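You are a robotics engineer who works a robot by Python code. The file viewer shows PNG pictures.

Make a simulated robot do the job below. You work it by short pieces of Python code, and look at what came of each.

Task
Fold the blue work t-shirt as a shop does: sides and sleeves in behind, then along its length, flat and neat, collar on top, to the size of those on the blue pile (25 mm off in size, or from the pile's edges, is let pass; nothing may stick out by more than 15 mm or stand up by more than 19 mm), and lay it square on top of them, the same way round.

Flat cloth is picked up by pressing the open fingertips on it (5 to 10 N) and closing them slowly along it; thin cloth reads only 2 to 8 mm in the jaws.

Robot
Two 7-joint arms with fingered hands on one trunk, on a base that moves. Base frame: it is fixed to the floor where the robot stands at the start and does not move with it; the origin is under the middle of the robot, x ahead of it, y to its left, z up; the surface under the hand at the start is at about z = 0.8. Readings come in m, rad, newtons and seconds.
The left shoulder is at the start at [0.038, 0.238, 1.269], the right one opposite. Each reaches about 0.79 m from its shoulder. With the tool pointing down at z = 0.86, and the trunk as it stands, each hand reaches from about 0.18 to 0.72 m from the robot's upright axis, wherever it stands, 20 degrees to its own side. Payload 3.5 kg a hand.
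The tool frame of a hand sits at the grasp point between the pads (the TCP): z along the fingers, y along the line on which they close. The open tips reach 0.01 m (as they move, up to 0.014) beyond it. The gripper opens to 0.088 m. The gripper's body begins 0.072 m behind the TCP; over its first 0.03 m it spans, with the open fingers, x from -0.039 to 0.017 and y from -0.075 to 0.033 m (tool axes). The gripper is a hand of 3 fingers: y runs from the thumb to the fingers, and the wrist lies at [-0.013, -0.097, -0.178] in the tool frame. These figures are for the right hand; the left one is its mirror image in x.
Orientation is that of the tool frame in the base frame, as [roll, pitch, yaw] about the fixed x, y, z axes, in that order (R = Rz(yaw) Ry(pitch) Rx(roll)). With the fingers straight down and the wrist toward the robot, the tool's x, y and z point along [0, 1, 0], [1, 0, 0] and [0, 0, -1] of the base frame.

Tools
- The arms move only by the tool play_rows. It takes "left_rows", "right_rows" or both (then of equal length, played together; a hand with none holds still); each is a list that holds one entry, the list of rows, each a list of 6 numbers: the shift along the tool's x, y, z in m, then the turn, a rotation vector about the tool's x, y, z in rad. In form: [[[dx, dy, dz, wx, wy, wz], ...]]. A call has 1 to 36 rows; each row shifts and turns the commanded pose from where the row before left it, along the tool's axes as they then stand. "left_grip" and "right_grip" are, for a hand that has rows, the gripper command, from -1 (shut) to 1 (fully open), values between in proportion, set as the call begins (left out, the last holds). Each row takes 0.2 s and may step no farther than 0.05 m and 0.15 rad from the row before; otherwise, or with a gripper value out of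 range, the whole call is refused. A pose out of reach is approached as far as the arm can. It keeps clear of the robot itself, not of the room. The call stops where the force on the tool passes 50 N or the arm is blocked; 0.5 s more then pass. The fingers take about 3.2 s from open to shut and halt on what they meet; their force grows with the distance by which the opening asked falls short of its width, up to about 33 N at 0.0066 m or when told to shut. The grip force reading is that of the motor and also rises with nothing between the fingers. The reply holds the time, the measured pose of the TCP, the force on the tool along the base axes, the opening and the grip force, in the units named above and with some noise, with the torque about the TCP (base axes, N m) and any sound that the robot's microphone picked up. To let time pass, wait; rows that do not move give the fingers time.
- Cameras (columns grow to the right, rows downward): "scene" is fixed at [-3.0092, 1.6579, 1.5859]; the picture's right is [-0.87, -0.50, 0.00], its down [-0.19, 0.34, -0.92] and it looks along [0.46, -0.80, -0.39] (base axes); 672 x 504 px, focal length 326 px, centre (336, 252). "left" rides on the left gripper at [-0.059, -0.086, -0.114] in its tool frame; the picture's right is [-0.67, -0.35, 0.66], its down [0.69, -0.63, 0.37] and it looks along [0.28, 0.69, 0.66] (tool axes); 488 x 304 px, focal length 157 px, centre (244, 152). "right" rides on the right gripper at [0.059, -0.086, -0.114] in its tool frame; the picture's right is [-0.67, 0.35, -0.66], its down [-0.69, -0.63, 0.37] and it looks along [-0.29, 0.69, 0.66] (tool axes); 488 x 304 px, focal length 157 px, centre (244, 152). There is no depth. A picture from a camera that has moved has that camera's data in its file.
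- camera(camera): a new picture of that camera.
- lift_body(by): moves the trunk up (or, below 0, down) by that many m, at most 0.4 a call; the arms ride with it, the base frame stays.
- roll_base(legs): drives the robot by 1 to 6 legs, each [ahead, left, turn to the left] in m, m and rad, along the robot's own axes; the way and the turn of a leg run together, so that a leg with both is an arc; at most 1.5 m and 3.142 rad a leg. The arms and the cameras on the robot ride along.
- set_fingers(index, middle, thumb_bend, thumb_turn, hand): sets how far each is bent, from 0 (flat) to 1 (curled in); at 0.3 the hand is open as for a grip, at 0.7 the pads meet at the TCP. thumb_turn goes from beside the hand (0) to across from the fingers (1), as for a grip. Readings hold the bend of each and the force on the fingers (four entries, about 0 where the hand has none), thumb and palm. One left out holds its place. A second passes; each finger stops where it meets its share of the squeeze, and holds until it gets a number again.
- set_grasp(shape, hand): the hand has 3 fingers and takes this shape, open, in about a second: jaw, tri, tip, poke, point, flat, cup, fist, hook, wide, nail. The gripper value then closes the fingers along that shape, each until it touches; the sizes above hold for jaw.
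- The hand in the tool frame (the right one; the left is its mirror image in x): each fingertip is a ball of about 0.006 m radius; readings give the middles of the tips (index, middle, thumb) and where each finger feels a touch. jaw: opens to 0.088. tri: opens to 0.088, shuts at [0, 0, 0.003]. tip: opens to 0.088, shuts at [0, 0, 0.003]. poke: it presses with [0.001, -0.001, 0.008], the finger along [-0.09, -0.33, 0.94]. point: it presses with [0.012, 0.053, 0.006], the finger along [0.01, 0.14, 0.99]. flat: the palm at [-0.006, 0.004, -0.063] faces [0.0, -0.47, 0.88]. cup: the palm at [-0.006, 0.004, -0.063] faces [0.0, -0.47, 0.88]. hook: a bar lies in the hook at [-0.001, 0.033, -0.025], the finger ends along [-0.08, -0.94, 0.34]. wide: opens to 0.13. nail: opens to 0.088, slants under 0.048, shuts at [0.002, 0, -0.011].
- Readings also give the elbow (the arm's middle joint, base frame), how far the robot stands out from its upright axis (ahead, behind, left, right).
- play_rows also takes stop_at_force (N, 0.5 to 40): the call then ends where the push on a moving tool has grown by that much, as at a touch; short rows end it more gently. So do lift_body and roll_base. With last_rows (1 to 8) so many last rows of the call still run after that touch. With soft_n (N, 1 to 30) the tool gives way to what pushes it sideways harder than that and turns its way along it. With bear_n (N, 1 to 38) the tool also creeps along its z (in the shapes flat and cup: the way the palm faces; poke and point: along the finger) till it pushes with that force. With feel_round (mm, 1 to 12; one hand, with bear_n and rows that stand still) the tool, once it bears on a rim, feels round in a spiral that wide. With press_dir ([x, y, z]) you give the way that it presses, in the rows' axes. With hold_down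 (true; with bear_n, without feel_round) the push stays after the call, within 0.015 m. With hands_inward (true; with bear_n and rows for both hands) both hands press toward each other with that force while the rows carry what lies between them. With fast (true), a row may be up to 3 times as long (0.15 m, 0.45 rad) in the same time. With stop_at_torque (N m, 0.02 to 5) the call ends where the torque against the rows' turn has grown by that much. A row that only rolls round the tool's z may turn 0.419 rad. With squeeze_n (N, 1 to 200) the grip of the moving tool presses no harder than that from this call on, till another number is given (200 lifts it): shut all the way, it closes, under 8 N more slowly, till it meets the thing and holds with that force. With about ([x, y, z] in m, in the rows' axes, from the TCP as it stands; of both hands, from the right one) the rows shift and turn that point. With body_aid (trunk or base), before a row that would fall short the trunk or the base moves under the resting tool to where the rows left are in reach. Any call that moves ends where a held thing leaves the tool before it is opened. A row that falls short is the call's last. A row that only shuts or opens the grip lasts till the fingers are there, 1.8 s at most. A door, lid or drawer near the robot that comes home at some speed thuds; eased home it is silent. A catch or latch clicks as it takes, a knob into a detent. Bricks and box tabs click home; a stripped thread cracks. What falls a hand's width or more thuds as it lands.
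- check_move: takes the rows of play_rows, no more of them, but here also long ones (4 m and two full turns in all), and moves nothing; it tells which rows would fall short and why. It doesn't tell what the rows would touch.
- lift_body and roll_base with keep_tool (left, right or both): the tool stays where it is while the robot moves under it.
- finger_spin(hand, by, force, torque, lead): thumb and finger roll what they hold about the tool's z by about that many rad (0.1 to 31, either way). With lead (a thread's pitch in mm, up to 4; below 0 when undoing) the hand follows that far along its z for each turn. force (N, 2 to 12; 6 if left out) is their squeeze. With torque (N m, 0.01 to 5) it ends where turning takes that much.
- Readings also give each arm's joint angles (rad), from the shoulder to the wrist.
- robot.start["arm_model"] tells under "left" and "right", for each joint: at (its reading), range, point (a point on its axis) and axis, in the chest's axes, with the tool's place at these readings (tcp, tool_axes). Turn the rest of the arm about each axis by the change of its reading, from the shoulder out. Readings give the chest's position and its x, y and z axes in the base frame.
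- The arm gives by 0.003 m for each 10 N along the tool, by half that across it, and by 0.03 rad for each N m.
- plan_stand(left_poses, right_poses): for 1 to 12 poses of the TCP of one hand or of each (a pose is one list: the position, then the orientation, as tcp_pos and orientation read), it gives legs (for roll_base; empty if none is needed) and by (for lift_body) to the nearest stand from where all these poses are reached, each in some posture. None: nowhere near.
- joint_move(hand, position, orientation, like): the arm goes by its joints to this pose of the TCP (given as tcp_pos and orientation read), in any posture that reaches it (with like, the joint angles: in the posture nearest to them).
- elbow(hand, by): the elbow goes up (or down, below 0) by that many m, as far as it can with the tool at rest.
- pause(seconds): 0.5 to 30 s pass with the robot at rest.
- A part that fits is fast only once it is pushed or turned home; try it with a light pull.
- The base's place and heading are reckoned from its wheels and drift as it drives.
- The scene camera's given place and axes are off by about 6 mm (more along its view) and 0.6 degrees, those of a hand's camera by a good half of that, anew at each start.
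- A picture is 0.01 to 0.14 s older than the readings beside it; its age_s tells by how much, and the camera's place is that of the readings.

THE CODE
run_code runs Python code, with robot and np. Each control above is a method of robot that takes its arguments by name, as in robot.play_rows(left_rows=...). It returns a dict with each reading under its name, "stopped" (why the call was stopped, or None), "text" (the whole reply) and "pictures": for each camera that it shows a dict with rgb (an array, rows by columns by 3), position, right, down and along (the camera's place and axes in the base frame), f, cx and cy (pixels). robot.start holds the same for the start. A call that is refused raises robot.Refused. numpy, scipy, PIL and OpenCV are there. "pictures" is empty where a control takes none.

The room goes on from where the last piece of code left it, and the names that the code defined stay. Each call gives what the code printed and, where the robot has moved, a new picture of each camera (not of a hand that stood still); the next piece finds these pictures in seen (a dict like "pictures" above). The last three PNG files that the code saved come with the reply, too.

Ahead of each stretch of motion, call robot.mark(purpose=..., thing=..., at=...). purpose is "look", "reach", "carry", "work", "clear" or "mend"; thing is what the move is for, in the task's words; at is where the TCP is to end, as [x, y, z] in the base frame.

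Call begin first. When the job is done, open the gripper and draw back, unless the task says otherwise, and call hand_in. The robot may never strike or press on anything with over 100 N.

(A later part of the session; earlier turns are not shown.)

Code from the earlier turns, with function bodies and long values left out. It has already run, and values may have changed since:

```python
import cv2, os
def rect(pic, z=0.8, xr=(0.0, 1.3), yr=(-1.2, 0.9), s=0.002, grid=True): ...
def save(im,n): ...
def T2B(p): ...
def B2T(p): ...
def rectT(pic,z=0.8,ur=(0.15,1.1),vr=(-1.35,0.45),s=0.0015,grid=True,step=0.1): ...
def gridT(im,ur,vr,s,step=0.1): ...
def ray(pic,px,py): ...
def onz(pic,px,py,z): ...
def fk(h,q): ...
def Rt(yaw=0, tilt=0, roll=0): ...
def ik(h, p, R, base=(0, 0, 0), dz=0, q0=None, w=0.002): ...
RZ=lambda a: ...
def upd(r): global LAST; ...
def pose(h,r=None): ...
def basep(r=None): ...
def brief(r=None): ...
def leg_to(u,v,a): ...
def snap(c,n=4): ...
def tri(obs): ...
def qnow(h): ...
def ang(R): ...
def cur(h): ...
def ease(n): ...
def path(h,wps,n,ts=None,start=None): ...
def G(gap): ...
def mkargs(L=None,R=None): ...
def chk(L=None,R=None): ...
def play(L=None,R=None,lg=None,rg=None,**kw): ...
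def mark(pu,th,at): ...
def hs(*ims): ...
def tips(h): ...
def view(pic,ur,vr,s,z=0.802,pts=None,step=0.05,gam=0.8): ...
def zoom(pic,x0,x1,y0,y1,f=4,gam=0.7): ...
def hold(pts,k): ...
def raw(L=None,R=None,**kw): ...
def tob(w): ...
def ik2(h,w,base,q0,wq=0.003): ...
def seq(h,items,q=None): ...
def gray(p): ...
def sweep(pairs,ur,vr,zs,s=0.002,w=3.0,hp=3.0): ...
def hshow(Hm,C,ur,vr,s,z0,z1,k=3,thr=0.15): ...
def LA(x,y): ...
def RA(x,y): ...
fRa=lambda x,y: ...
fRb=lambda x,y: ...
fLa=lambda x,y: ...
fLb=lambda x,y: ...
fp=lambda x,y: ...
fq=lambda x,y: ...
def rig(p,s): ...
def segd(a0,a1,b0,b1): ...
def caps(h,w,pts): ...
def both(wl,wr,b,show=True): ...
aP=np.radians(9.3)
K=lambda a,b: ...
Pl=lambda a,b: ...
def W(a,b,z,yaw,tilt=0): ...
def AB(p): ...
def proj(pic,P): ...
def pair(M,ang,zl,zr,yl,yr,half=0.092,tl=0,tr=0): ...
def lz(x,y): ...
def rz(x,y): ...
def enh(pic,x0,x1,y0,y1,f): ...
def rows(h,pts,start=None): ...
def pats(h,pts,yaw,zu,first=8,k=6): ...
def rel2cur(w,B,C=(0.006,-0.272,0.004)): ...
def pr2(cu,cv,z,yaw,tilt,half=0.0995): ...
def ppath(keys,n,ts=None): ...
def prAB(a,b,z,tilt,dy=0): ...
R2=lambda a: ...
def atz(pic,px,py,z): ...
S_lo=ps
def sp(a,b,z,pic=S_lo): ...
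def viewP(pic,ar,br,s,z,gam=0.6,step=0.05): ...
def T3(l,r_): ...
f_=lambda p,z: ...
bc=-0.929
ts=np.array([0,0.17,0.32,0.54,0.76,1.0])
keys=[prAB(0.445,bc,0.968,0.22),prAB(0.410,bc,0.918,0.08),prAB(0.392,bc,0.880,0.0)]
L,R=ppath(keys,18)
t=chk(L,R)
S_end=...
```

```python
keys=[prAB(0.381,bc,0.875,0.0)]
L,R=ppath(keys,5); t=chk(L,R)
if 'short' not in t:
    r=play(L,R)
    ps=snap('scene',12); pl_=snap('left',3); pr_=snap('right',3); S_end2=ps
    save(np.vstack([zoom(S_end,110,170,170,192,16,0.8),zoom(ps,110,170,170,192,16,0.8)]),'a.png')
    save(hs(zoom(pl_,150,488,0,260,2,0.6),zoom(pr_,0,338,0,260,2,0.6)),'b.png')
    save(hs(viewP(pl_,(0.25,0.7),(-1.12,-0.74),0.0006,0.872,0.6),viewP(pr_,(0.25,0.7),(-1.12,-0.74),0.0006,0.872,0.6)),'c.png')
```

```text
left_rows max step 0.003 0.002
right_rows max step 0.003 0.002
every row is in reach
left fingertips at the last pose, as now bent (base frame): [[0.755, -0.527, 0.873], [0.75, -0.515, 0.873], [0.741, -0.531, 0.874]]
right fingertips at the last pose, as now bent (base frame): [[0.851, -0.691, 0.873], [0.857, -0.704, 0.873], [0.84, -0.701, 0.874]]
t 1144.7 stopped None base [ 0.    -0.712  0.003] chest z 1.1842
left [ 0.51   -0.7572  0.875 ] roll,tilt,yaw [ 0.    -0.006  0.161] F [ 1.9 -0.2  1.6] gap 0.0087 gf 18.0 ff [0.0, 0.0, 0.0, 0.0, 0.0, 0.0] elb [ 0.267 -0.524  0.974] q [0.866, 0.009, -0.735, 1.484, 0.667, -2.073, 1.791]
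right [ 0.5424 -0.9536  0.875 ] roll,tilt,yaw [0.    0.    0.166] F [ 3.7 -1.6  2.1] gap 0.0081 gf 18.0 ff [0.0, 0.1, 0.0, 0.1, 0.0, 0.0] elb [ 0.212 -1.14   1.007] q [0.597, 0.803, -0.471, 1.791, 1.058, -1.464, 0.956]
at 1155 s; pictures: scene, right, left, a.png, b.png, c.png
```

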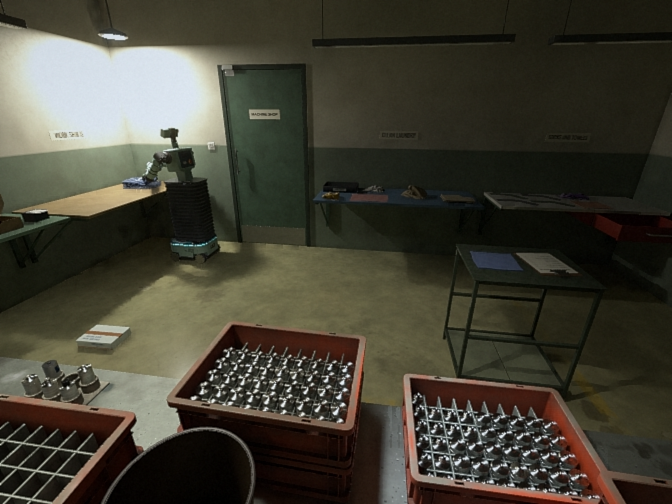

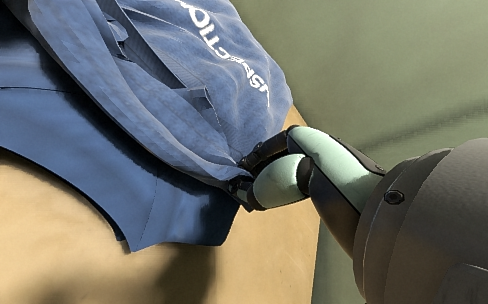

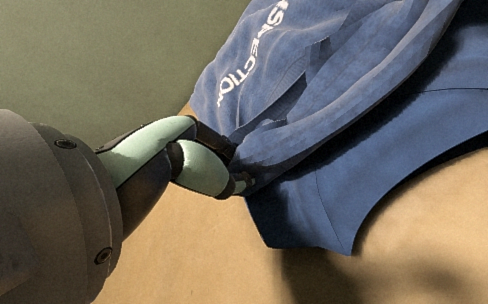

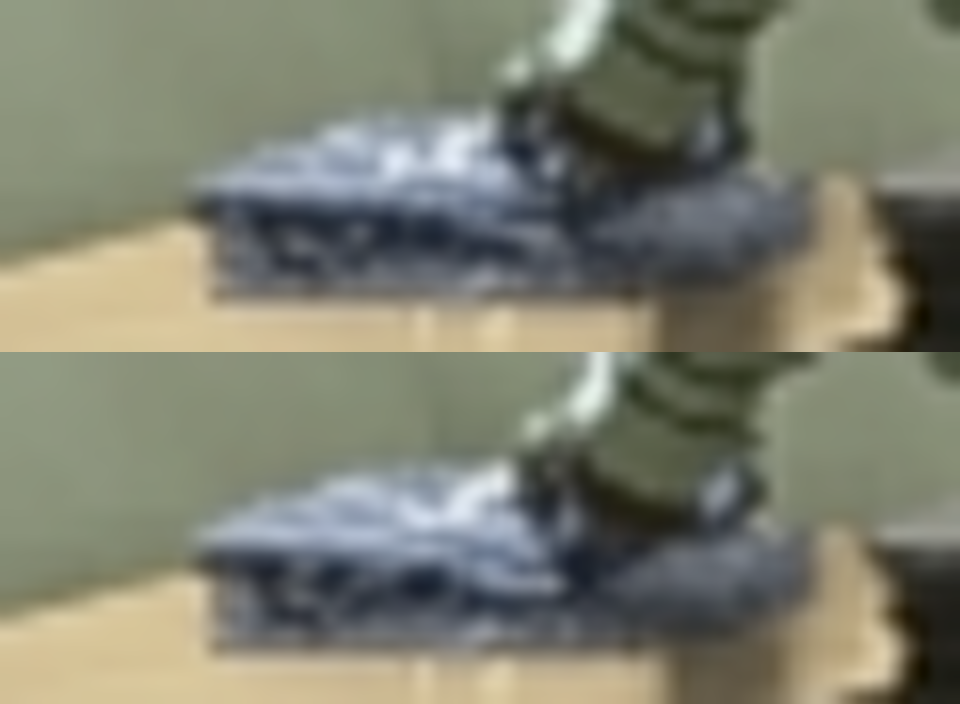

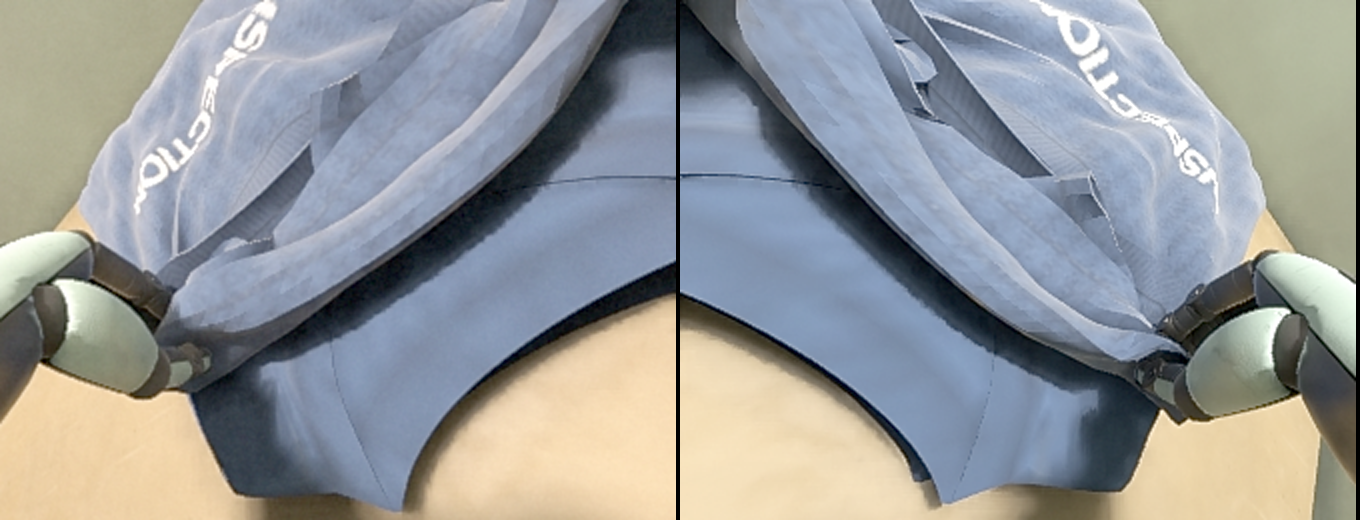

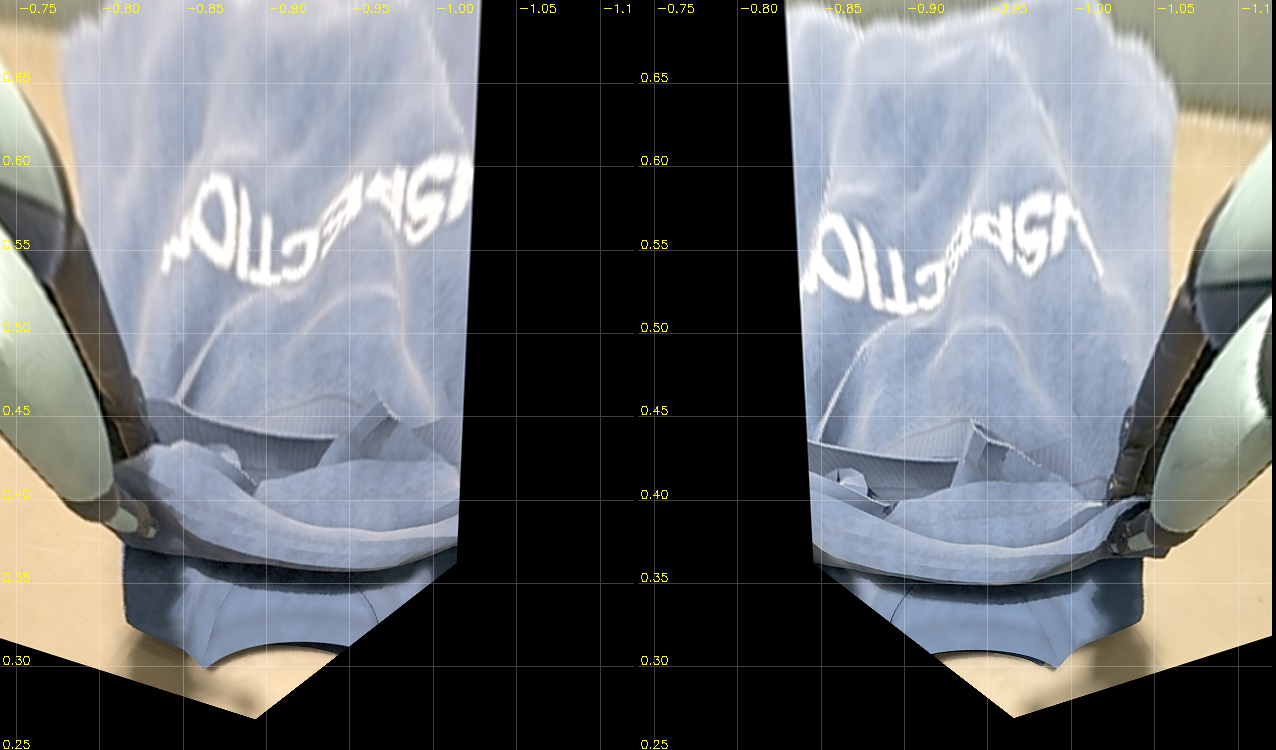

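```python
brief(); print(AB(cur('left')).round(3),AB(cur('right')).round(3))
c=Pl(0.335,bc); mark('work','the collar end of the folded blue t-shirt',[c[0],c[1],0.875])
L0,R0=ppath([prAB(0.381,bc,0.875,0.0)],4)
L,R=ppath([prAB(0.335,bc,0.875,0.0)],10)
L=np.vstack([L0,L]); R=np.vstack([R0,R]); t=chk(L,R)
if 'short' not in t:
    r=play(L,R,lg=0.03,rg=0.03)
    ps=snap('scene',8); pl_=snap('left',3); pr_=snap('right',3)
    save(zoom(ps,110,170,170,192,16,0.8),'a.png')
    save(zoom(pl_,150,488,0,260,3,0.6),'b.png'); save(zoom(pr_,0,338,0,260,3,0.6),'c.png')
```

```text
t 1144.7 stopped None base [ 0.    -0.712  0.003] chest z 1.1842
left [ 0.51   -0.7572  0.875 ] roll,tilt,yaw [ 0.    -0.006  0.161] F [ 1.9 -0.2  1.6] gap 0.0087 gf 18.0 ff [0.0, 0.0, 0.0, 0.0, 0.0, 0.0] elb [ 0.267 -0.524  0.974] q [0.866, 0.009, -0.735, 1.484, 0.667, -2.073, 1.791]
right [ 0.5424 -0.9536  0.875 ] roll,tilt,yaw [0.    0.    0.166] F [ 3.7 -1.6  2.1] gap 0.0081 gf 18.0 ff [0.0, 0.1, 0.0, 0.1, 0.0, 0.0] elb [ 0.212 -1.14   1.007] q [0.597, 0.803, -0.471, 1.791, 1.058, -1.464, 0.956]
[ 0.381 -0.83 ] [ 0.381 -1.029]
left_rows max step 0.006 0.005
right_rows max step 0.006 0.003
every row is in reach
left fingertips at the last pose, as now bent (base frame): [[0.715, -0.55, 0.873], [0.711, -0.538, 0.873], [0.701, -0.554, 0.874]]
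right fingertips at the last pose, as now bent (base frame): [[0.811, -0.714, 0.873], [0.817, -0.727, 0.873], [0.801, -0.724, 0.874]]
t 1159.2 stopped None base [ 0.    -0.712  0.003] chest z 1.184
left [ 0.4647 -0.765   0.8747] roll,tilt,yaw [0.002 0.004 0.161] F [ 1.5  0.3 -2.1] gap 0.0302 gf 0.1 ff [0.1, 0.0, 0.0, 0.0, 0.1, 0.0] elb [ 0.248 -0.523  0.957] q [0.789, -0.002, -0.806, 1.63, 0.7, -2.232, 1.927]
right [ 0.4974 -0.9611  0.8757] roll,tilt,yaw [ 0.    -0.     0.157] F [ 1.2 -0.3  1.7] gap 0.0313 gf 0.1 ff [0.0, 0.1, 0.0, 0.0, 0.0, 0.1] elb [ 0.179 -1.162  1.005] q [0.478, 0.874, -0.442, 1.972, 1.056, -1.504, 1.045]
at 1162 s; pictures: scene, right, left, a.png, b.png, c.png
```

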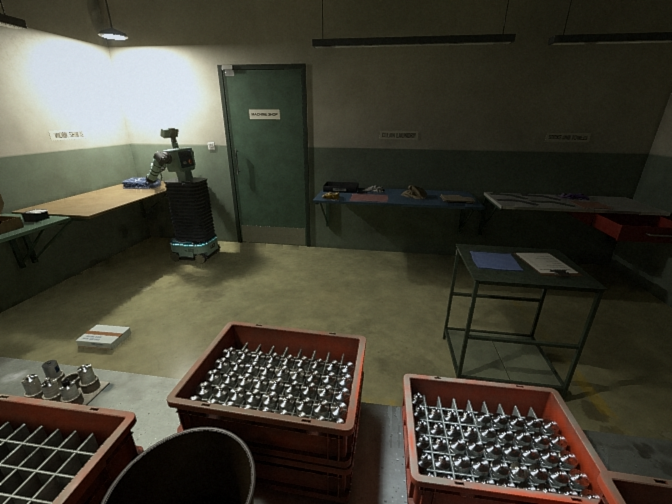

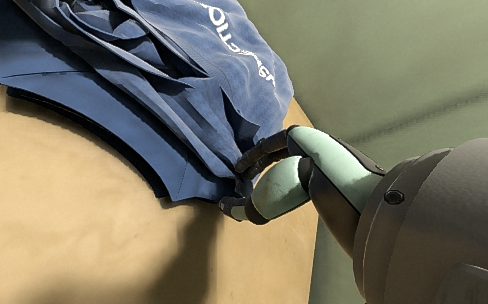

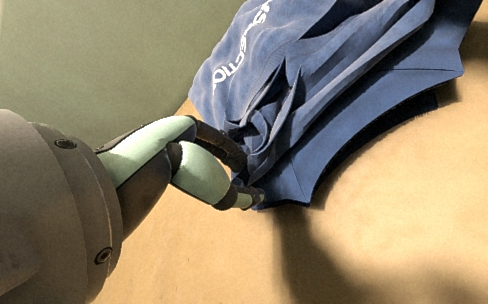

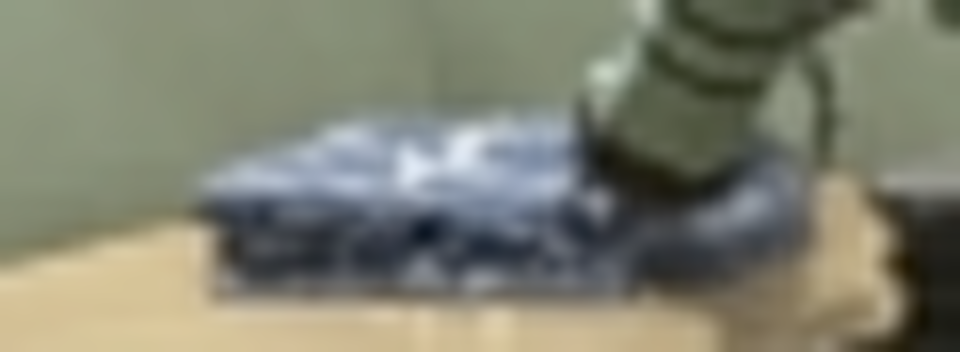

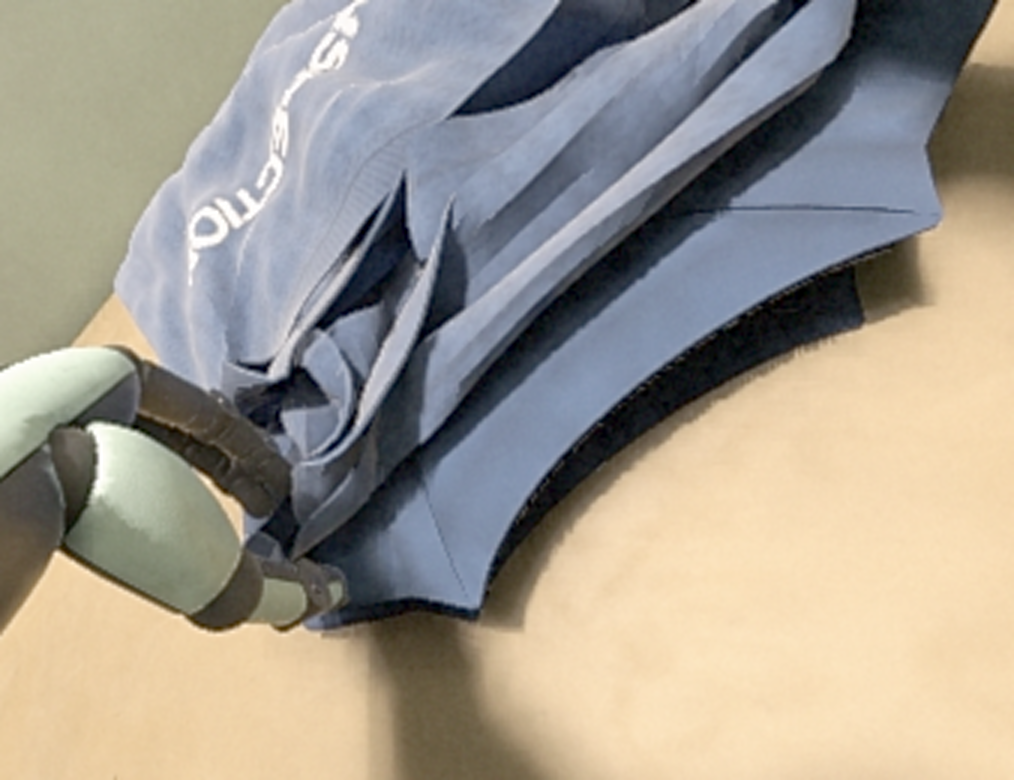

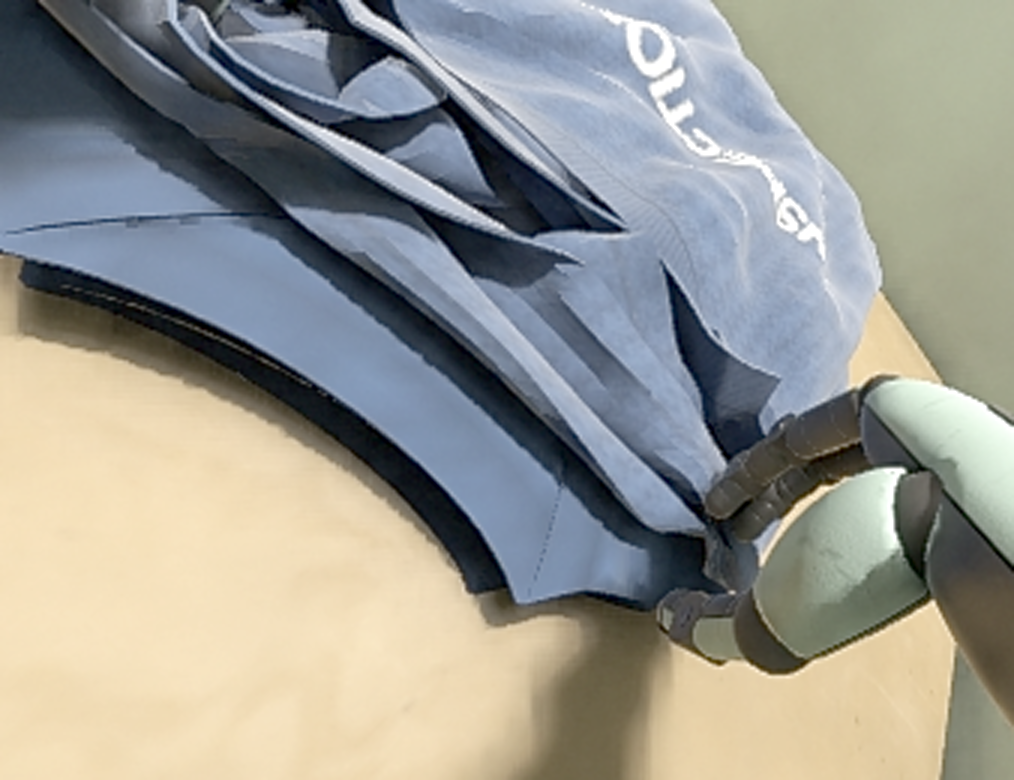

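```python
keys=[prAB(0.305,bc,0.874,0.0),prAB(0.302,bc,0.91,0.0),prAB(0.35,bc,0.965,-0.05),prAB(0.39,bc,0.975,-0.1)]
L,R=ppath(keys,18); t=chk(L,R)
if 'short' not in t:
    r=play(L,R)
    ps=snap('scene',8); pl_=snap('left',3); pr_=snap('right',3); P7L,P7R=pl_,pr_
    save(hs(viewP(pl_,(0.25,0.7),(-1.12,-0.74),0.0006,0.87,0.6),viewP(pr_,(0.25,0.7),(-1.12,-0.74),0.0006,0.87,0.6)),'a.png')
    save(zoom(pl_,180,488,0,240,4,0.6),'b.png'); save(zoom(pr_,0,308,0,240,4,0.6),'c.png')
```

```text
left_rows max step 0.016 0.012
right_rows max step 0.016 0.012
every row is in reach
left fingertips at the last pose, as now bent (base frame): [[0.773, -0.517, 0.97], [0.766, -0.504, 0.97], [0.734, -0.534, 0.975]]
right fingertips at the last pose, as now bent (base frame): [[0.867, -0.681, 0.969], [0.874, -0.693, 0.969], [0.833, -0.707, 0.975]]
t 1165.7 stopped None base [ 0.    -0.712  0.003] chest z 1.1846
left [ 0.5188 -0.755   0.9755] roll,tilt,yaw [-0.005 -0.1    0.167] F [-1.  -0.1 -0.2] gap 0.0302 gf 0.0 ff [0.0, 0.0, 0.0, 0.0, 0.0, 0.0] elb [ 0.339 -0.499  1.074] q [1.237, 0.206, -0.84, 1.513, 1.346, -2.313, 2.142]
right [ 0.5512 -0.9514  0.9746] roll,tilt,yaw [-0.002 -0.103  0.166] F [ 0.6 -0.6  2.2] gap 0.0313 gf 0.2 ff [0.0, 0.1, 0.0, 0.0, 0.0, 0.0] elb [ 0.26  -1.143  1.068] q [0.852, 0.887, -0.469, 1.777, 1.445, -1.803, 1.115]
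at 1166 s; pictures: scene, right, left, a.png, b.png, c.png
```

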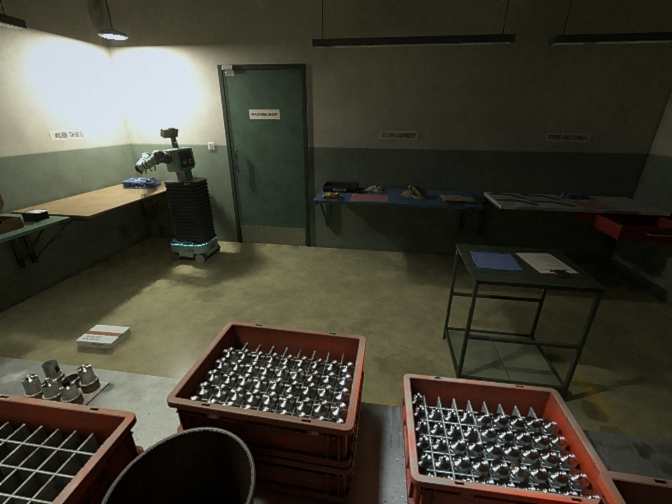

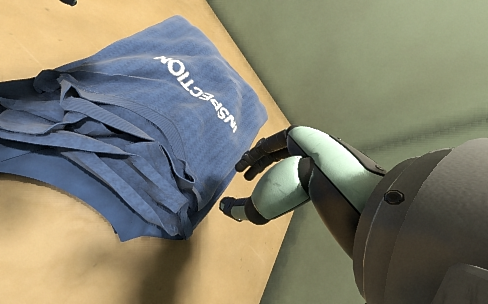

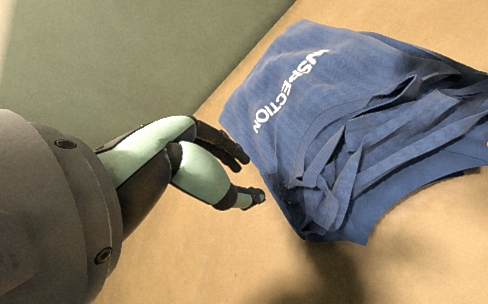

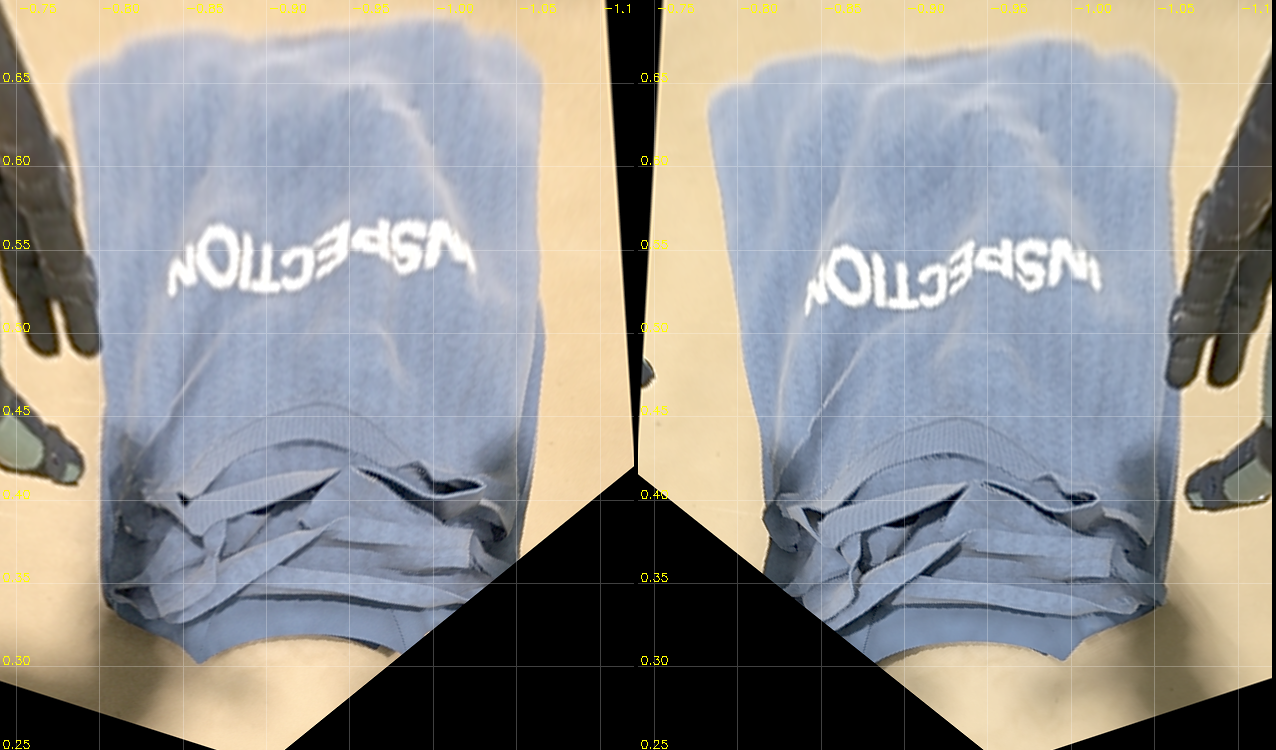

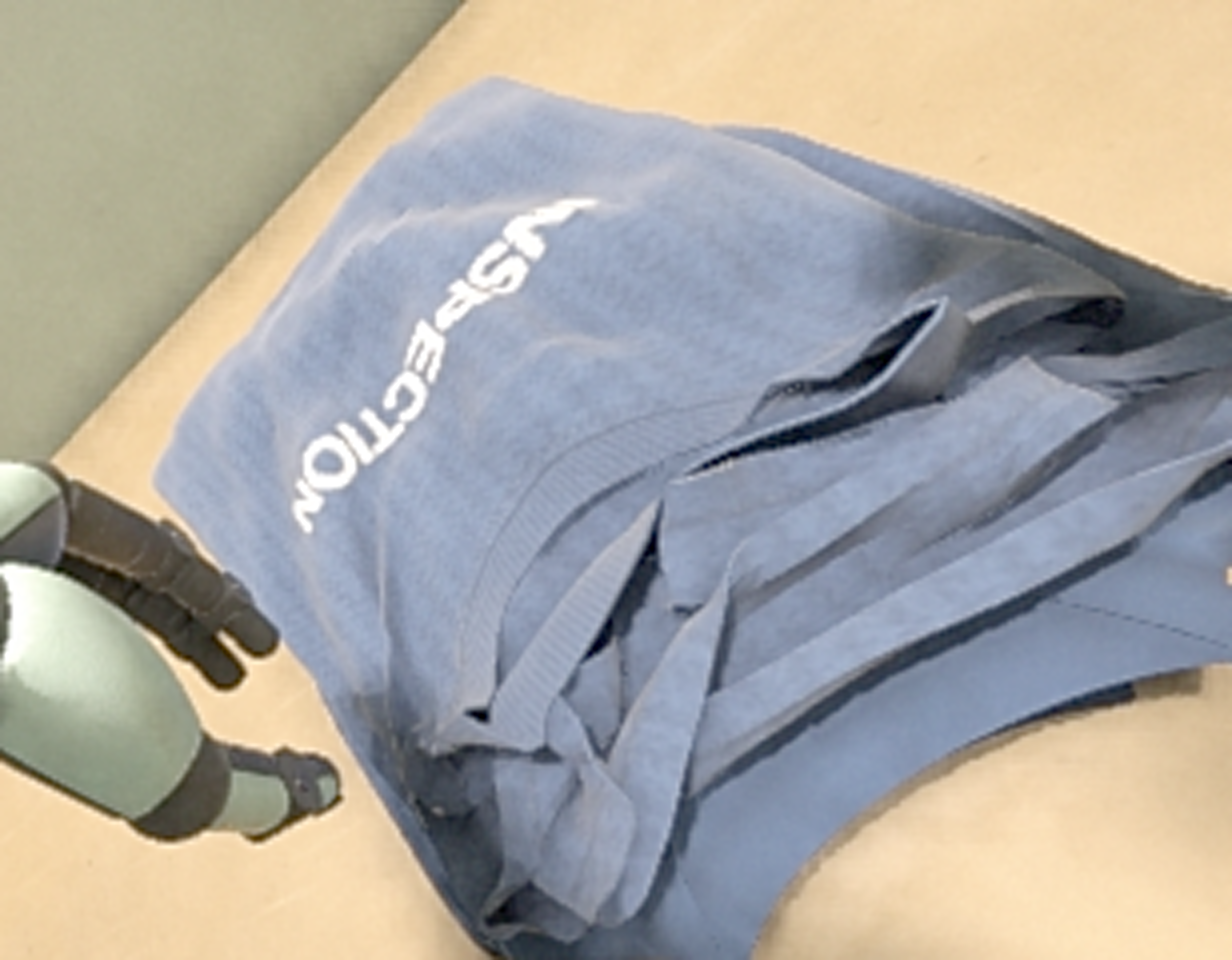

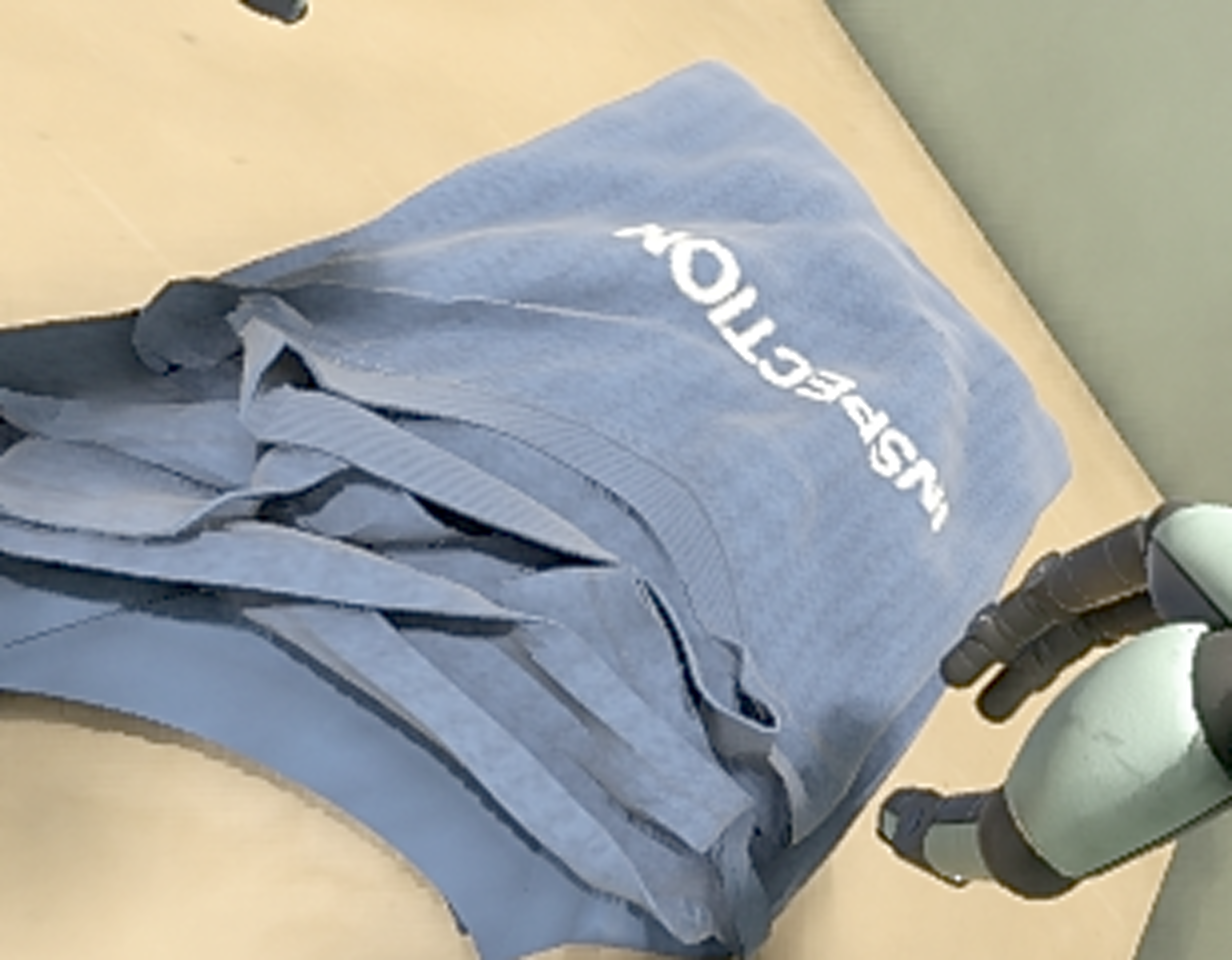

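```python
from scipy.ndimage import gaussian_filter, median_filter
def rectP(pic,img,ar,br,s,z):
    aa=np.arange(ar[1],ar[0],-s); bb=np.arange(br[1],br[0],-s); A_,B_=np.meshgrid(aa,bb,indexing='ij')
    U=A_*np.cos(aP)-B_*np.sin(aP); V=A_*np.sin(aP)+B_*np.cos(aP)
    o=T2B(np.array([0.,0,0])); eu=T2B(np.array([1.,0,0]))-o; ev=T2B(np.array([0.,1,0]))-o; ez=T2B(np.array([0.,0,1]))-o
    D=o+U[...,None]*eu+V[...,None]*ev+(np.zeros_like(U)+z)[...,None]*ez-np.array(pic['position']); zz=D@np.array(pic['along'])
    X=pic['cx']+pic['f']*(D@np.array(pic['right']))/zz; Y=pic['cy']+pic['f']*(D@np.array(pic['down']))/zz; X[zz<=0]=-9
    return cv2.remap(img,X.astype(np.float32),Y.astype(np.float32),cv2.INTER_CUBIC)
def lg_(p): return np.log(p['rgb'].astype(np.float32).mean(2)+8)
def sweepP(pairs,ar,br,zs,s=0.001,w=4,hp=3,sh=(0,0)):
    out=[]
    G_=[(a,lg_(a),b,lg_(b)) for a,b in pairs]
    for z in zs:
        sc=0
        for a,ga,b,gb in G_:
            A=rectP(a,ga,ar,br,s,z); B=rectP(b,gb,(ar[0]+sh[0],ar[1]+sh[0]),(br[0]+sh[1],br[1]+sh[1]),s,z)
            n0=min(A.shape[0],B.shape[0]); n1=min(A.shape[1],B.shape[1]); A=A[:n0,:n1]; B=B[:n0,:n1]
            m=(A>1)&(B>1)
            A=np.tanh((gaussian_filter(A,0.6)-gaussian_filter(A,hp))/0.02); B=np.tanh((gaussian_filter(B,0.6)-gaussian_filter(B,hp))/0.02)
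            sc=sc+m*gaussian_filter(A*B,w)/np.sqrt(gaussian_filter(A*A,w)*gaussian_filter(B*B,w)+1e-6)
        out.append(sc/len(pairs))
    out=gaussian_filter(np.array(out),(0.6,1.5,1.5)); return zs[out.argmax(0)],out.max(0)
zs=np.arange(0.795,0.925,0.002)
for da in (0,-0.004,-0.008,-0.012):
    Hm,C=sweepP([(P7L,P7R)],(0.28,0.68),(-1.09,-0.77),zs,sh=(da,0)); print(da,C.mean().round(3),C[40:120].mean().round(3),C[150:230].mean().round(3),C[260:360].mean().round(3))
```

```text
0 0.418 0.516 0.425 0.364
-0.004 0.465 0.491 0.447 0.454
-0.008 0.493 0.523 0.553 0.493
-0.012 0.486 0.664 0.478 0.364
at 1166 s; pictures: none, as the robot has not moved
```

```python
def hshowP(Hm,C,ar,br,s,z0,z1,k=3,thr=0.2,stp=12):
    im=cv2.applyColorMap(np.clip((Hm-z0)/(z1-z0)*255,0,255).astype(np.uint8),cv2.COLORMAP_TURBO)[...,::-1].copy()
    im[C<thr]=40; im=cv2.resize(im,None,fx=k,fy=k,interpolation=cv2.INTER_NEAREST)
    for a in np.arange(np.ceil(ar[0]/0.05)*0.05,ar[1],0.05):
        y=int((ar[1]-a)/s*k); cv2.line(im,(0,y),(im.shape[1],y),(0,0,0),1); cv2.putText(im,'%.2f'%a,(2,y-2),0,0.45,(255,255,0),1)
    for b in np.arange(np.ceil(br[0]/0.05)*0.05,br[1],0.05):
        x=int((br[1]-b)/s*k); cv2.line(im,(x,0),(x,im.shape[0]),(0,0,0),1); cv2.putText(im,'%.2f'%b,(x+2,12),0,0.45,(255,255,0),1)
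    for i in range(stp,Hm.shape[0],stp):
        for j in range(stp,Hm.shape[1],stp):
            if C[i,j]>=thr: cv2.putText(im,'%d'%round((Hm[i,j]-0.8)*1000),(j*k-8,i*k+4),0,0.4,(255,255,255),1)
    return im
ar,br=(0.28,0.68),(-1.09,-0.77)
Hm,C=sweepP([(P7L,P7R)],ar,br,zs,sh=(-0.008,0))
save(hshowP(Hm,C,ar,br,0.001,0.80,0.92),'a.png')
save(np.vstack([viewP(P7L,(0.29,0.47),(-1.09,-0.77),0.0003,0.872,0.6,0.02),viewP(P7R,(0.282,0.462),(-1.09,-0.77),0.0003,0.872,0.6,0.02)]),'b.png')
```

```text
at 1166 s; pictures: a.png, b.png
```

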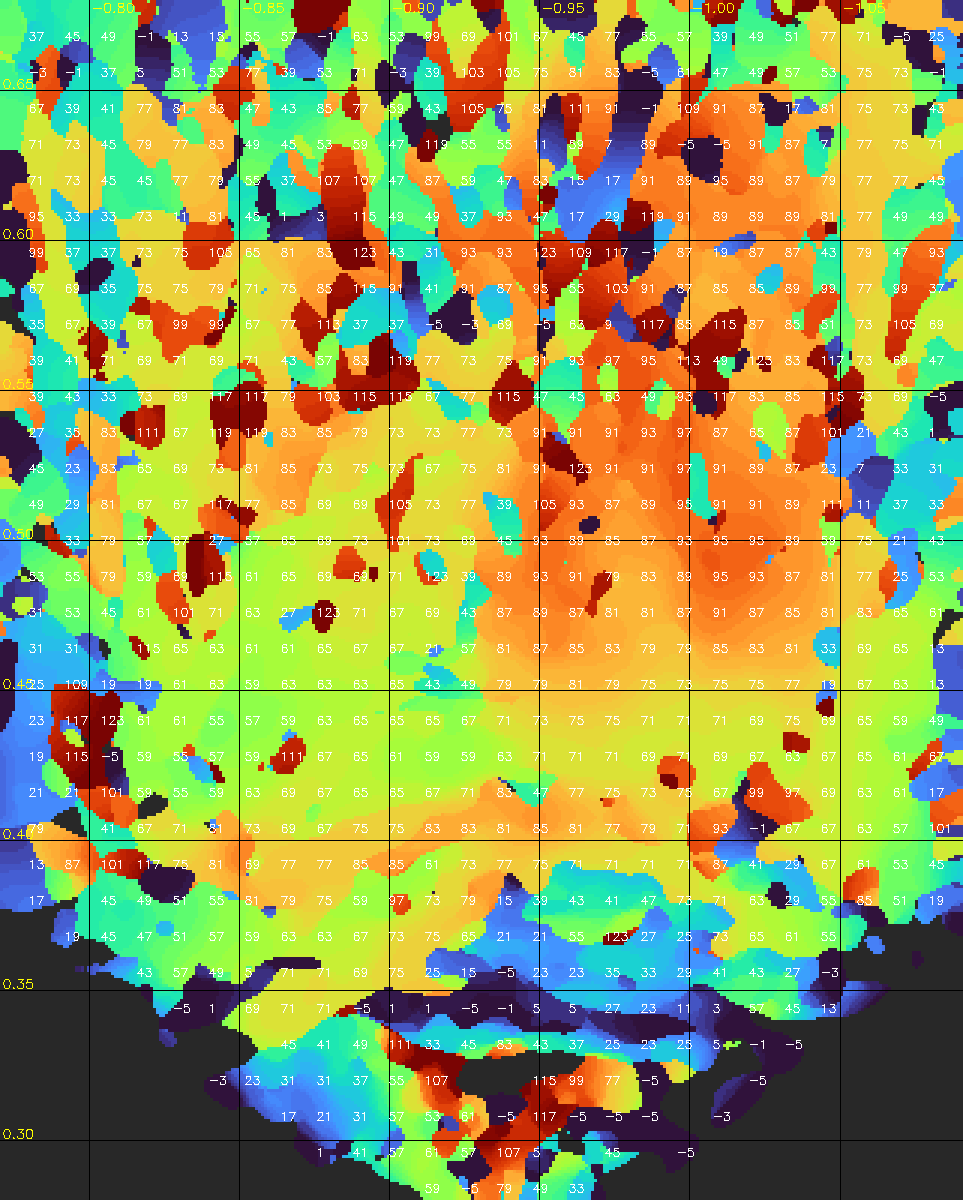

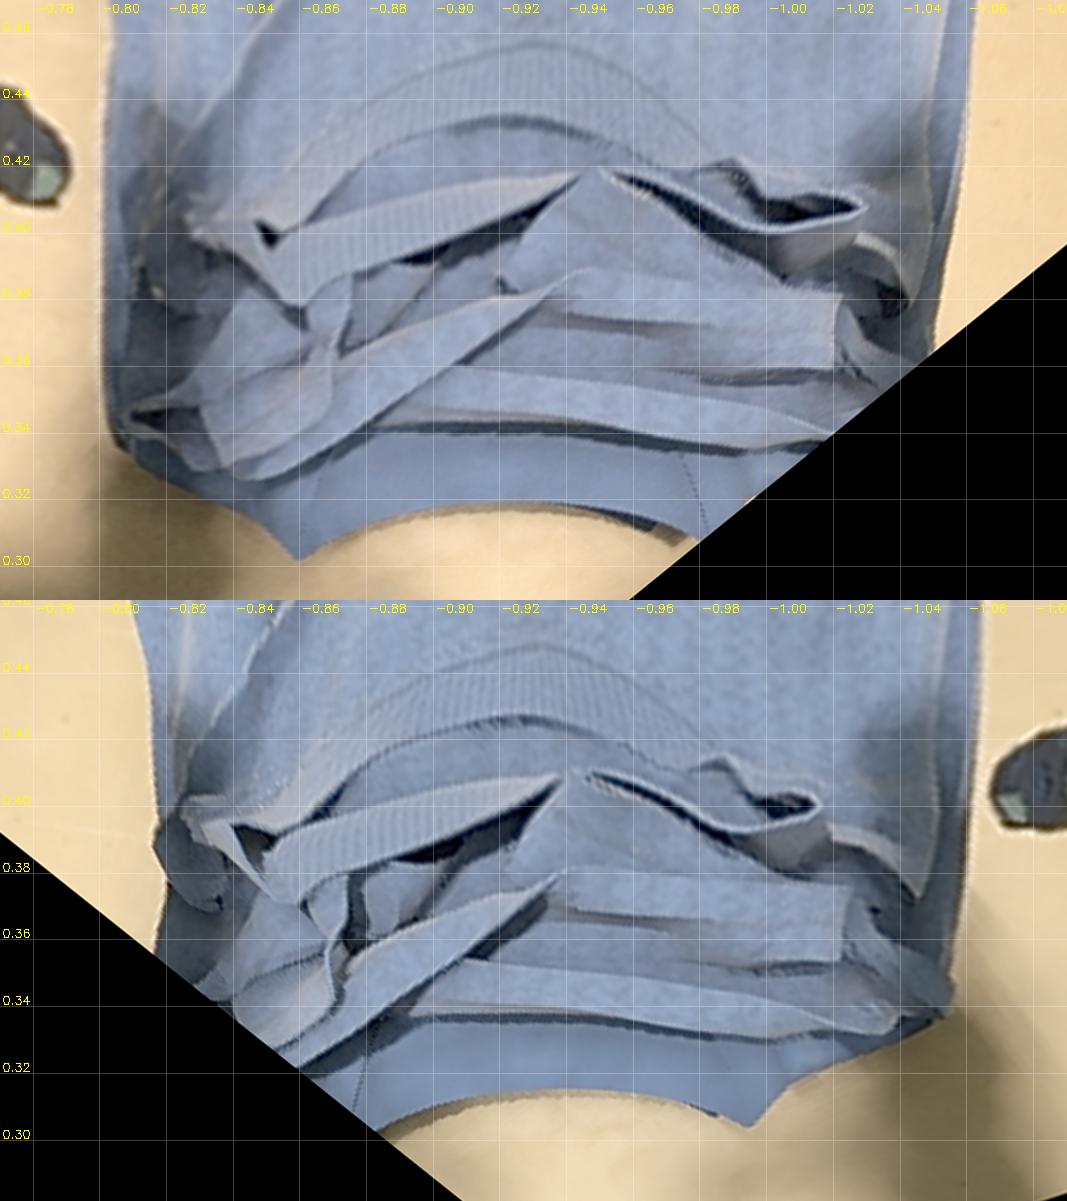

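```python
def tipw(a,b,z,yaw=None,tilt=-0.12,gap=0.03):
    "TCP pose that puts the middle of the two fingertips over (a,b) with their underside at z"
    yaw=aP if yaw is None else yaw
    off=Rt(yaw,tilt,0)@np.array([0,gap/2+0.006,0.003]); c=Pl(a,b)
    return [c[0]-off[0],c[1]-off[1],z+0.006-off[2],yaw,tilt,0]
print(np.round(tipw(0.383,-0.975,0.853),3), Rt(aP,-0.12,0).round(2))
c=Pl(0.31,-0.975); mark('work','the hem curl of the folded blue t-shirt',[c[0],c[1],0.86])
R=path('right',[tipw(0.385,-0.975,0.925)],9)
L=path('left',[W(0.41,-0.775,0.975,aP-0.15,-0.1)],9)
both(L[-1],R[-1],basep()); t=chk(L,R)
if 'short' not in t:
    r=play(L,R)
    pl_=snap('left',3); pr_=snap('right',3); P8L,P8R=pl_,pr_
    Hm,C=sweepP([(P7L,P8L),(P7R,P8R)],ar,br,zs); save(hshowP(Hm,C,ar,br,0.001,0.80,0.92),'a.png')
```

```text
[ 0.515 -0.904  0.864  0.162 -0.12   0.   ] [[-0.16  0.98 -0.12]
 [ 0.99  0.16 -0.02]
 [ 0.   -0.12 -0.99]]
[ 0.53 -0.7   0.98  0.01 -0.1   0.  ] [ 0.52 -0.9   0.94  0.16 -0.12  0.  ] [ 2.36603459e-04 -7.11730057e-01  2.71684484e-03] err 0 0 clear 57 elbow q 1.64 1.88
left_rows max step 0.009 0.024
right_rows max step 0.011 0.003
every row is in reach
left fingertips at the last pose, as now bent (base frame): [[0.764, -0.463, 0.97], [0.759, -0.45, 0.97], [0.723, -0.474, 0.974]]
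right fingertips at the last pose, as now bent (base frame): [[0.819, -0.648, 0.93], [0.826, -0.66, 0.93], [0.784, -0.673, 0.936]]
t 1167.7 stopped None base [ 0.    -0.712  0.003] chest z 1.1846
left [ 0.5299 -0.698   0.975 ] roll,tilt,yaw [ 0.    -0.103  0.012] F [ 0.2 -0.1 -1.5] gap 0.0302 gf 0.1 ff [0.1, 0.0, 0.0, 0.1, 0.0, 0.0] elb [ 0.334 -0.441  1.065] q [1.154, 0.374, -0.78, 1.648, 1.332, -2.18, 1.85]
right [ 0.5174 -0.9036  0.9364] roll,tilt,yaw [-0.002 -0.121  0.157] F [-0.1 -1.5  2.5] gap 0.0313 gf 0.0 ff [0.0, 0.1, 0.1, 0.1, 0.1, 0.0] elb [ 0.256 -1.13   1.044] q [0.805, 0.82, -0.571, 1.899, 1.347, -1.834, 1.293]
at 1168 s; pictures: scene, right, left, a.png
```

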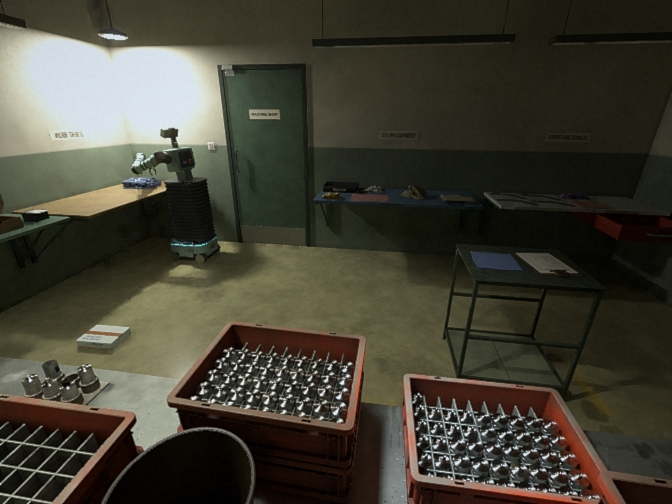

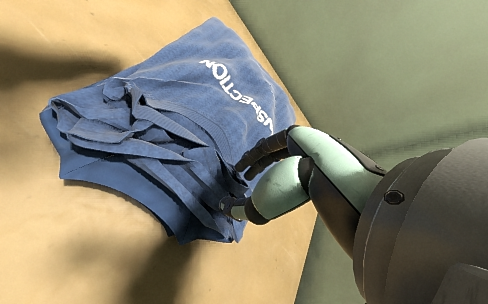

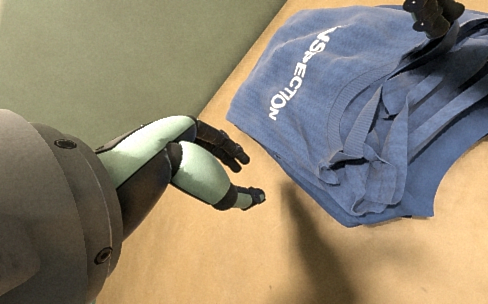

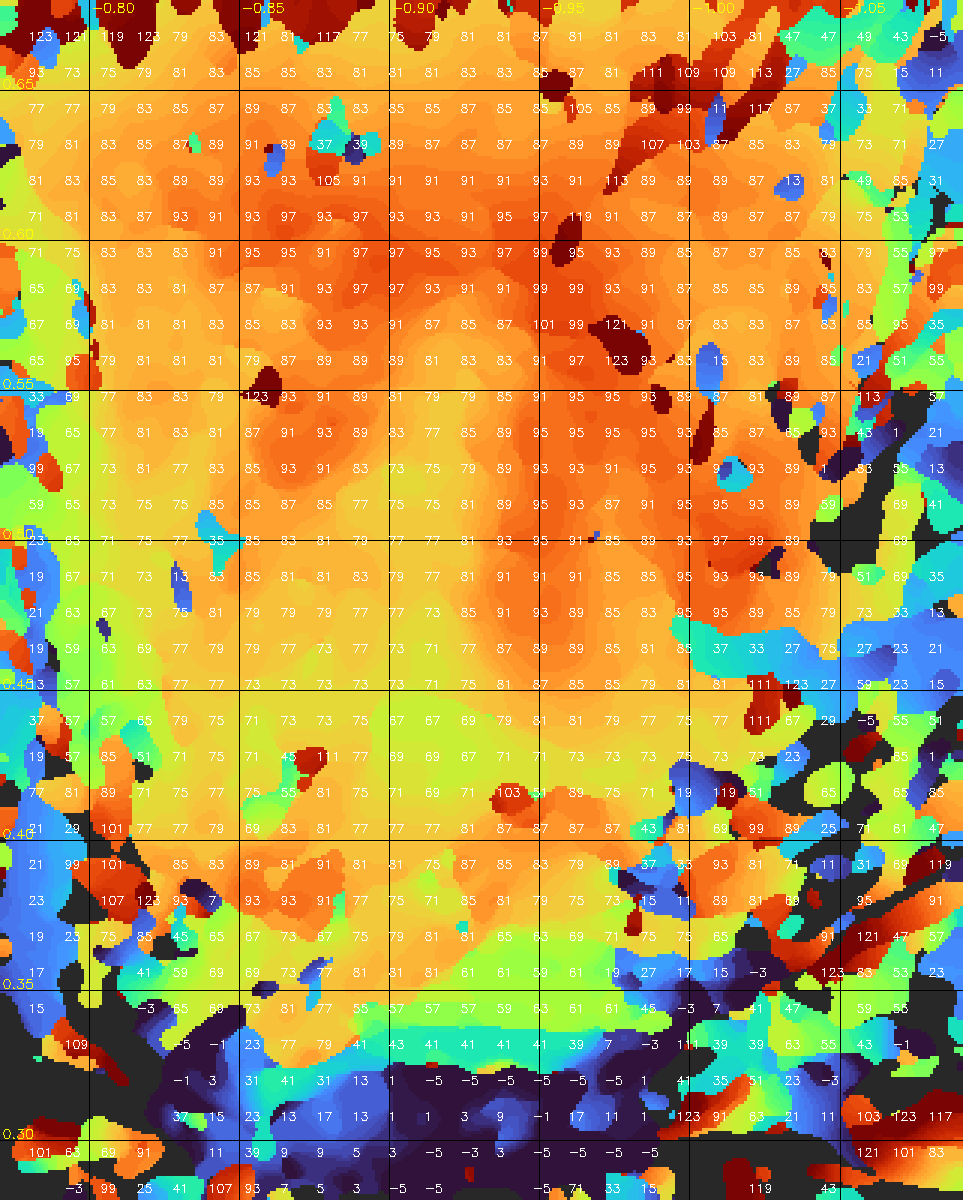

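```python
def stroke(h,a0,a1,b,z0,z1,nxt,b1=None,tilt=-0.12,yaw=None,n1=6,n2=11,n3=8,gap=0.03,zu=0.915):
    b1=b if b1 is None else b1
    A=path(h,[tipw(a0+0.003,b,z0+0.025,yaw,tilt,gap),tipw(a0,b,z0,yaw,tilt,gap)],n1)
    B=path(h,[tipw(a1,b1,z1,yaw,tilt,gap)],n2,start=A[-1])
    Cc=path(h,[tipw(a1-0.004,b1,z1+0.035,yaw,tilt,gap),tipw((a1+nxt[0])/2,(b1+nxt[1])/2,zu,yaw,tilt,gap),tipw(nxt[0],nxt[1],nxt[2],yaw,tilt,gap)],n3,start=B[-1])
    return np.vstack([A,B,Cc])
R=stroke('right',0.381,0.305,-0.975,0.853,0.848,(0.39,-0.925,0.925)); t=chk(None,R)
def look2(z=0.865,ar_=(0.28,0.48)):
    global pl_,pr_
    pl_=snap('left',3); pr_=snap('right',3)
    save(np.vstack([viewP(pl_,ar_,(-1.1,-0.76),0.00033,z,0.6,0.02),viewP(pr_,ar_,(-1.1,-0.76),0.00033,z,0.6,0.02)]),'a.png')
if 'short' not in t:
    r=play(None,R); look2()
```

```text
right_rows max step 0.028 0.002
every row is in reach
right fingertips at the last pose, as now bent (base frame): [[0.798, -0.602, 0.931], [0.805, -0.614, 0.931], [0.763, -0.627, 0.937]]
t 1173.7 stopped None base [ 0.    -0.712  0.003] chest z 1.1845
left [ 0.5301 -0.6979  0.9749] roll,tilt,yaw [ 0.    -0.103  0.012] F [-0.4  0.4 -1.9] gap 0.0302 gf 0.0 ff [0.1, 0.1, 0.1, 0.0, 0.1, 0.0] elb [ 0.334 -0.441  1.065] q [1.154, 0.374, -0.78, 1.648, 1.332, -2.182, 1.852]
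right [ 0.514  -0.8532  0.9358] roll,tilt,yaw [ 0.    -0.122  0.166] F [ 0.6 -1.1  3. ] gap 0.0313 gf 0.1 ff [0.1, 0.0, 0.1, 0.1, 0.1, 0.1] elb [ 0.278 -1.098  1.039] q [0.874, 0.716, -0.648, 1.888, 1.325, -1.909, 1.41]
at 1174 s; pictures: scene, right, a.png
```

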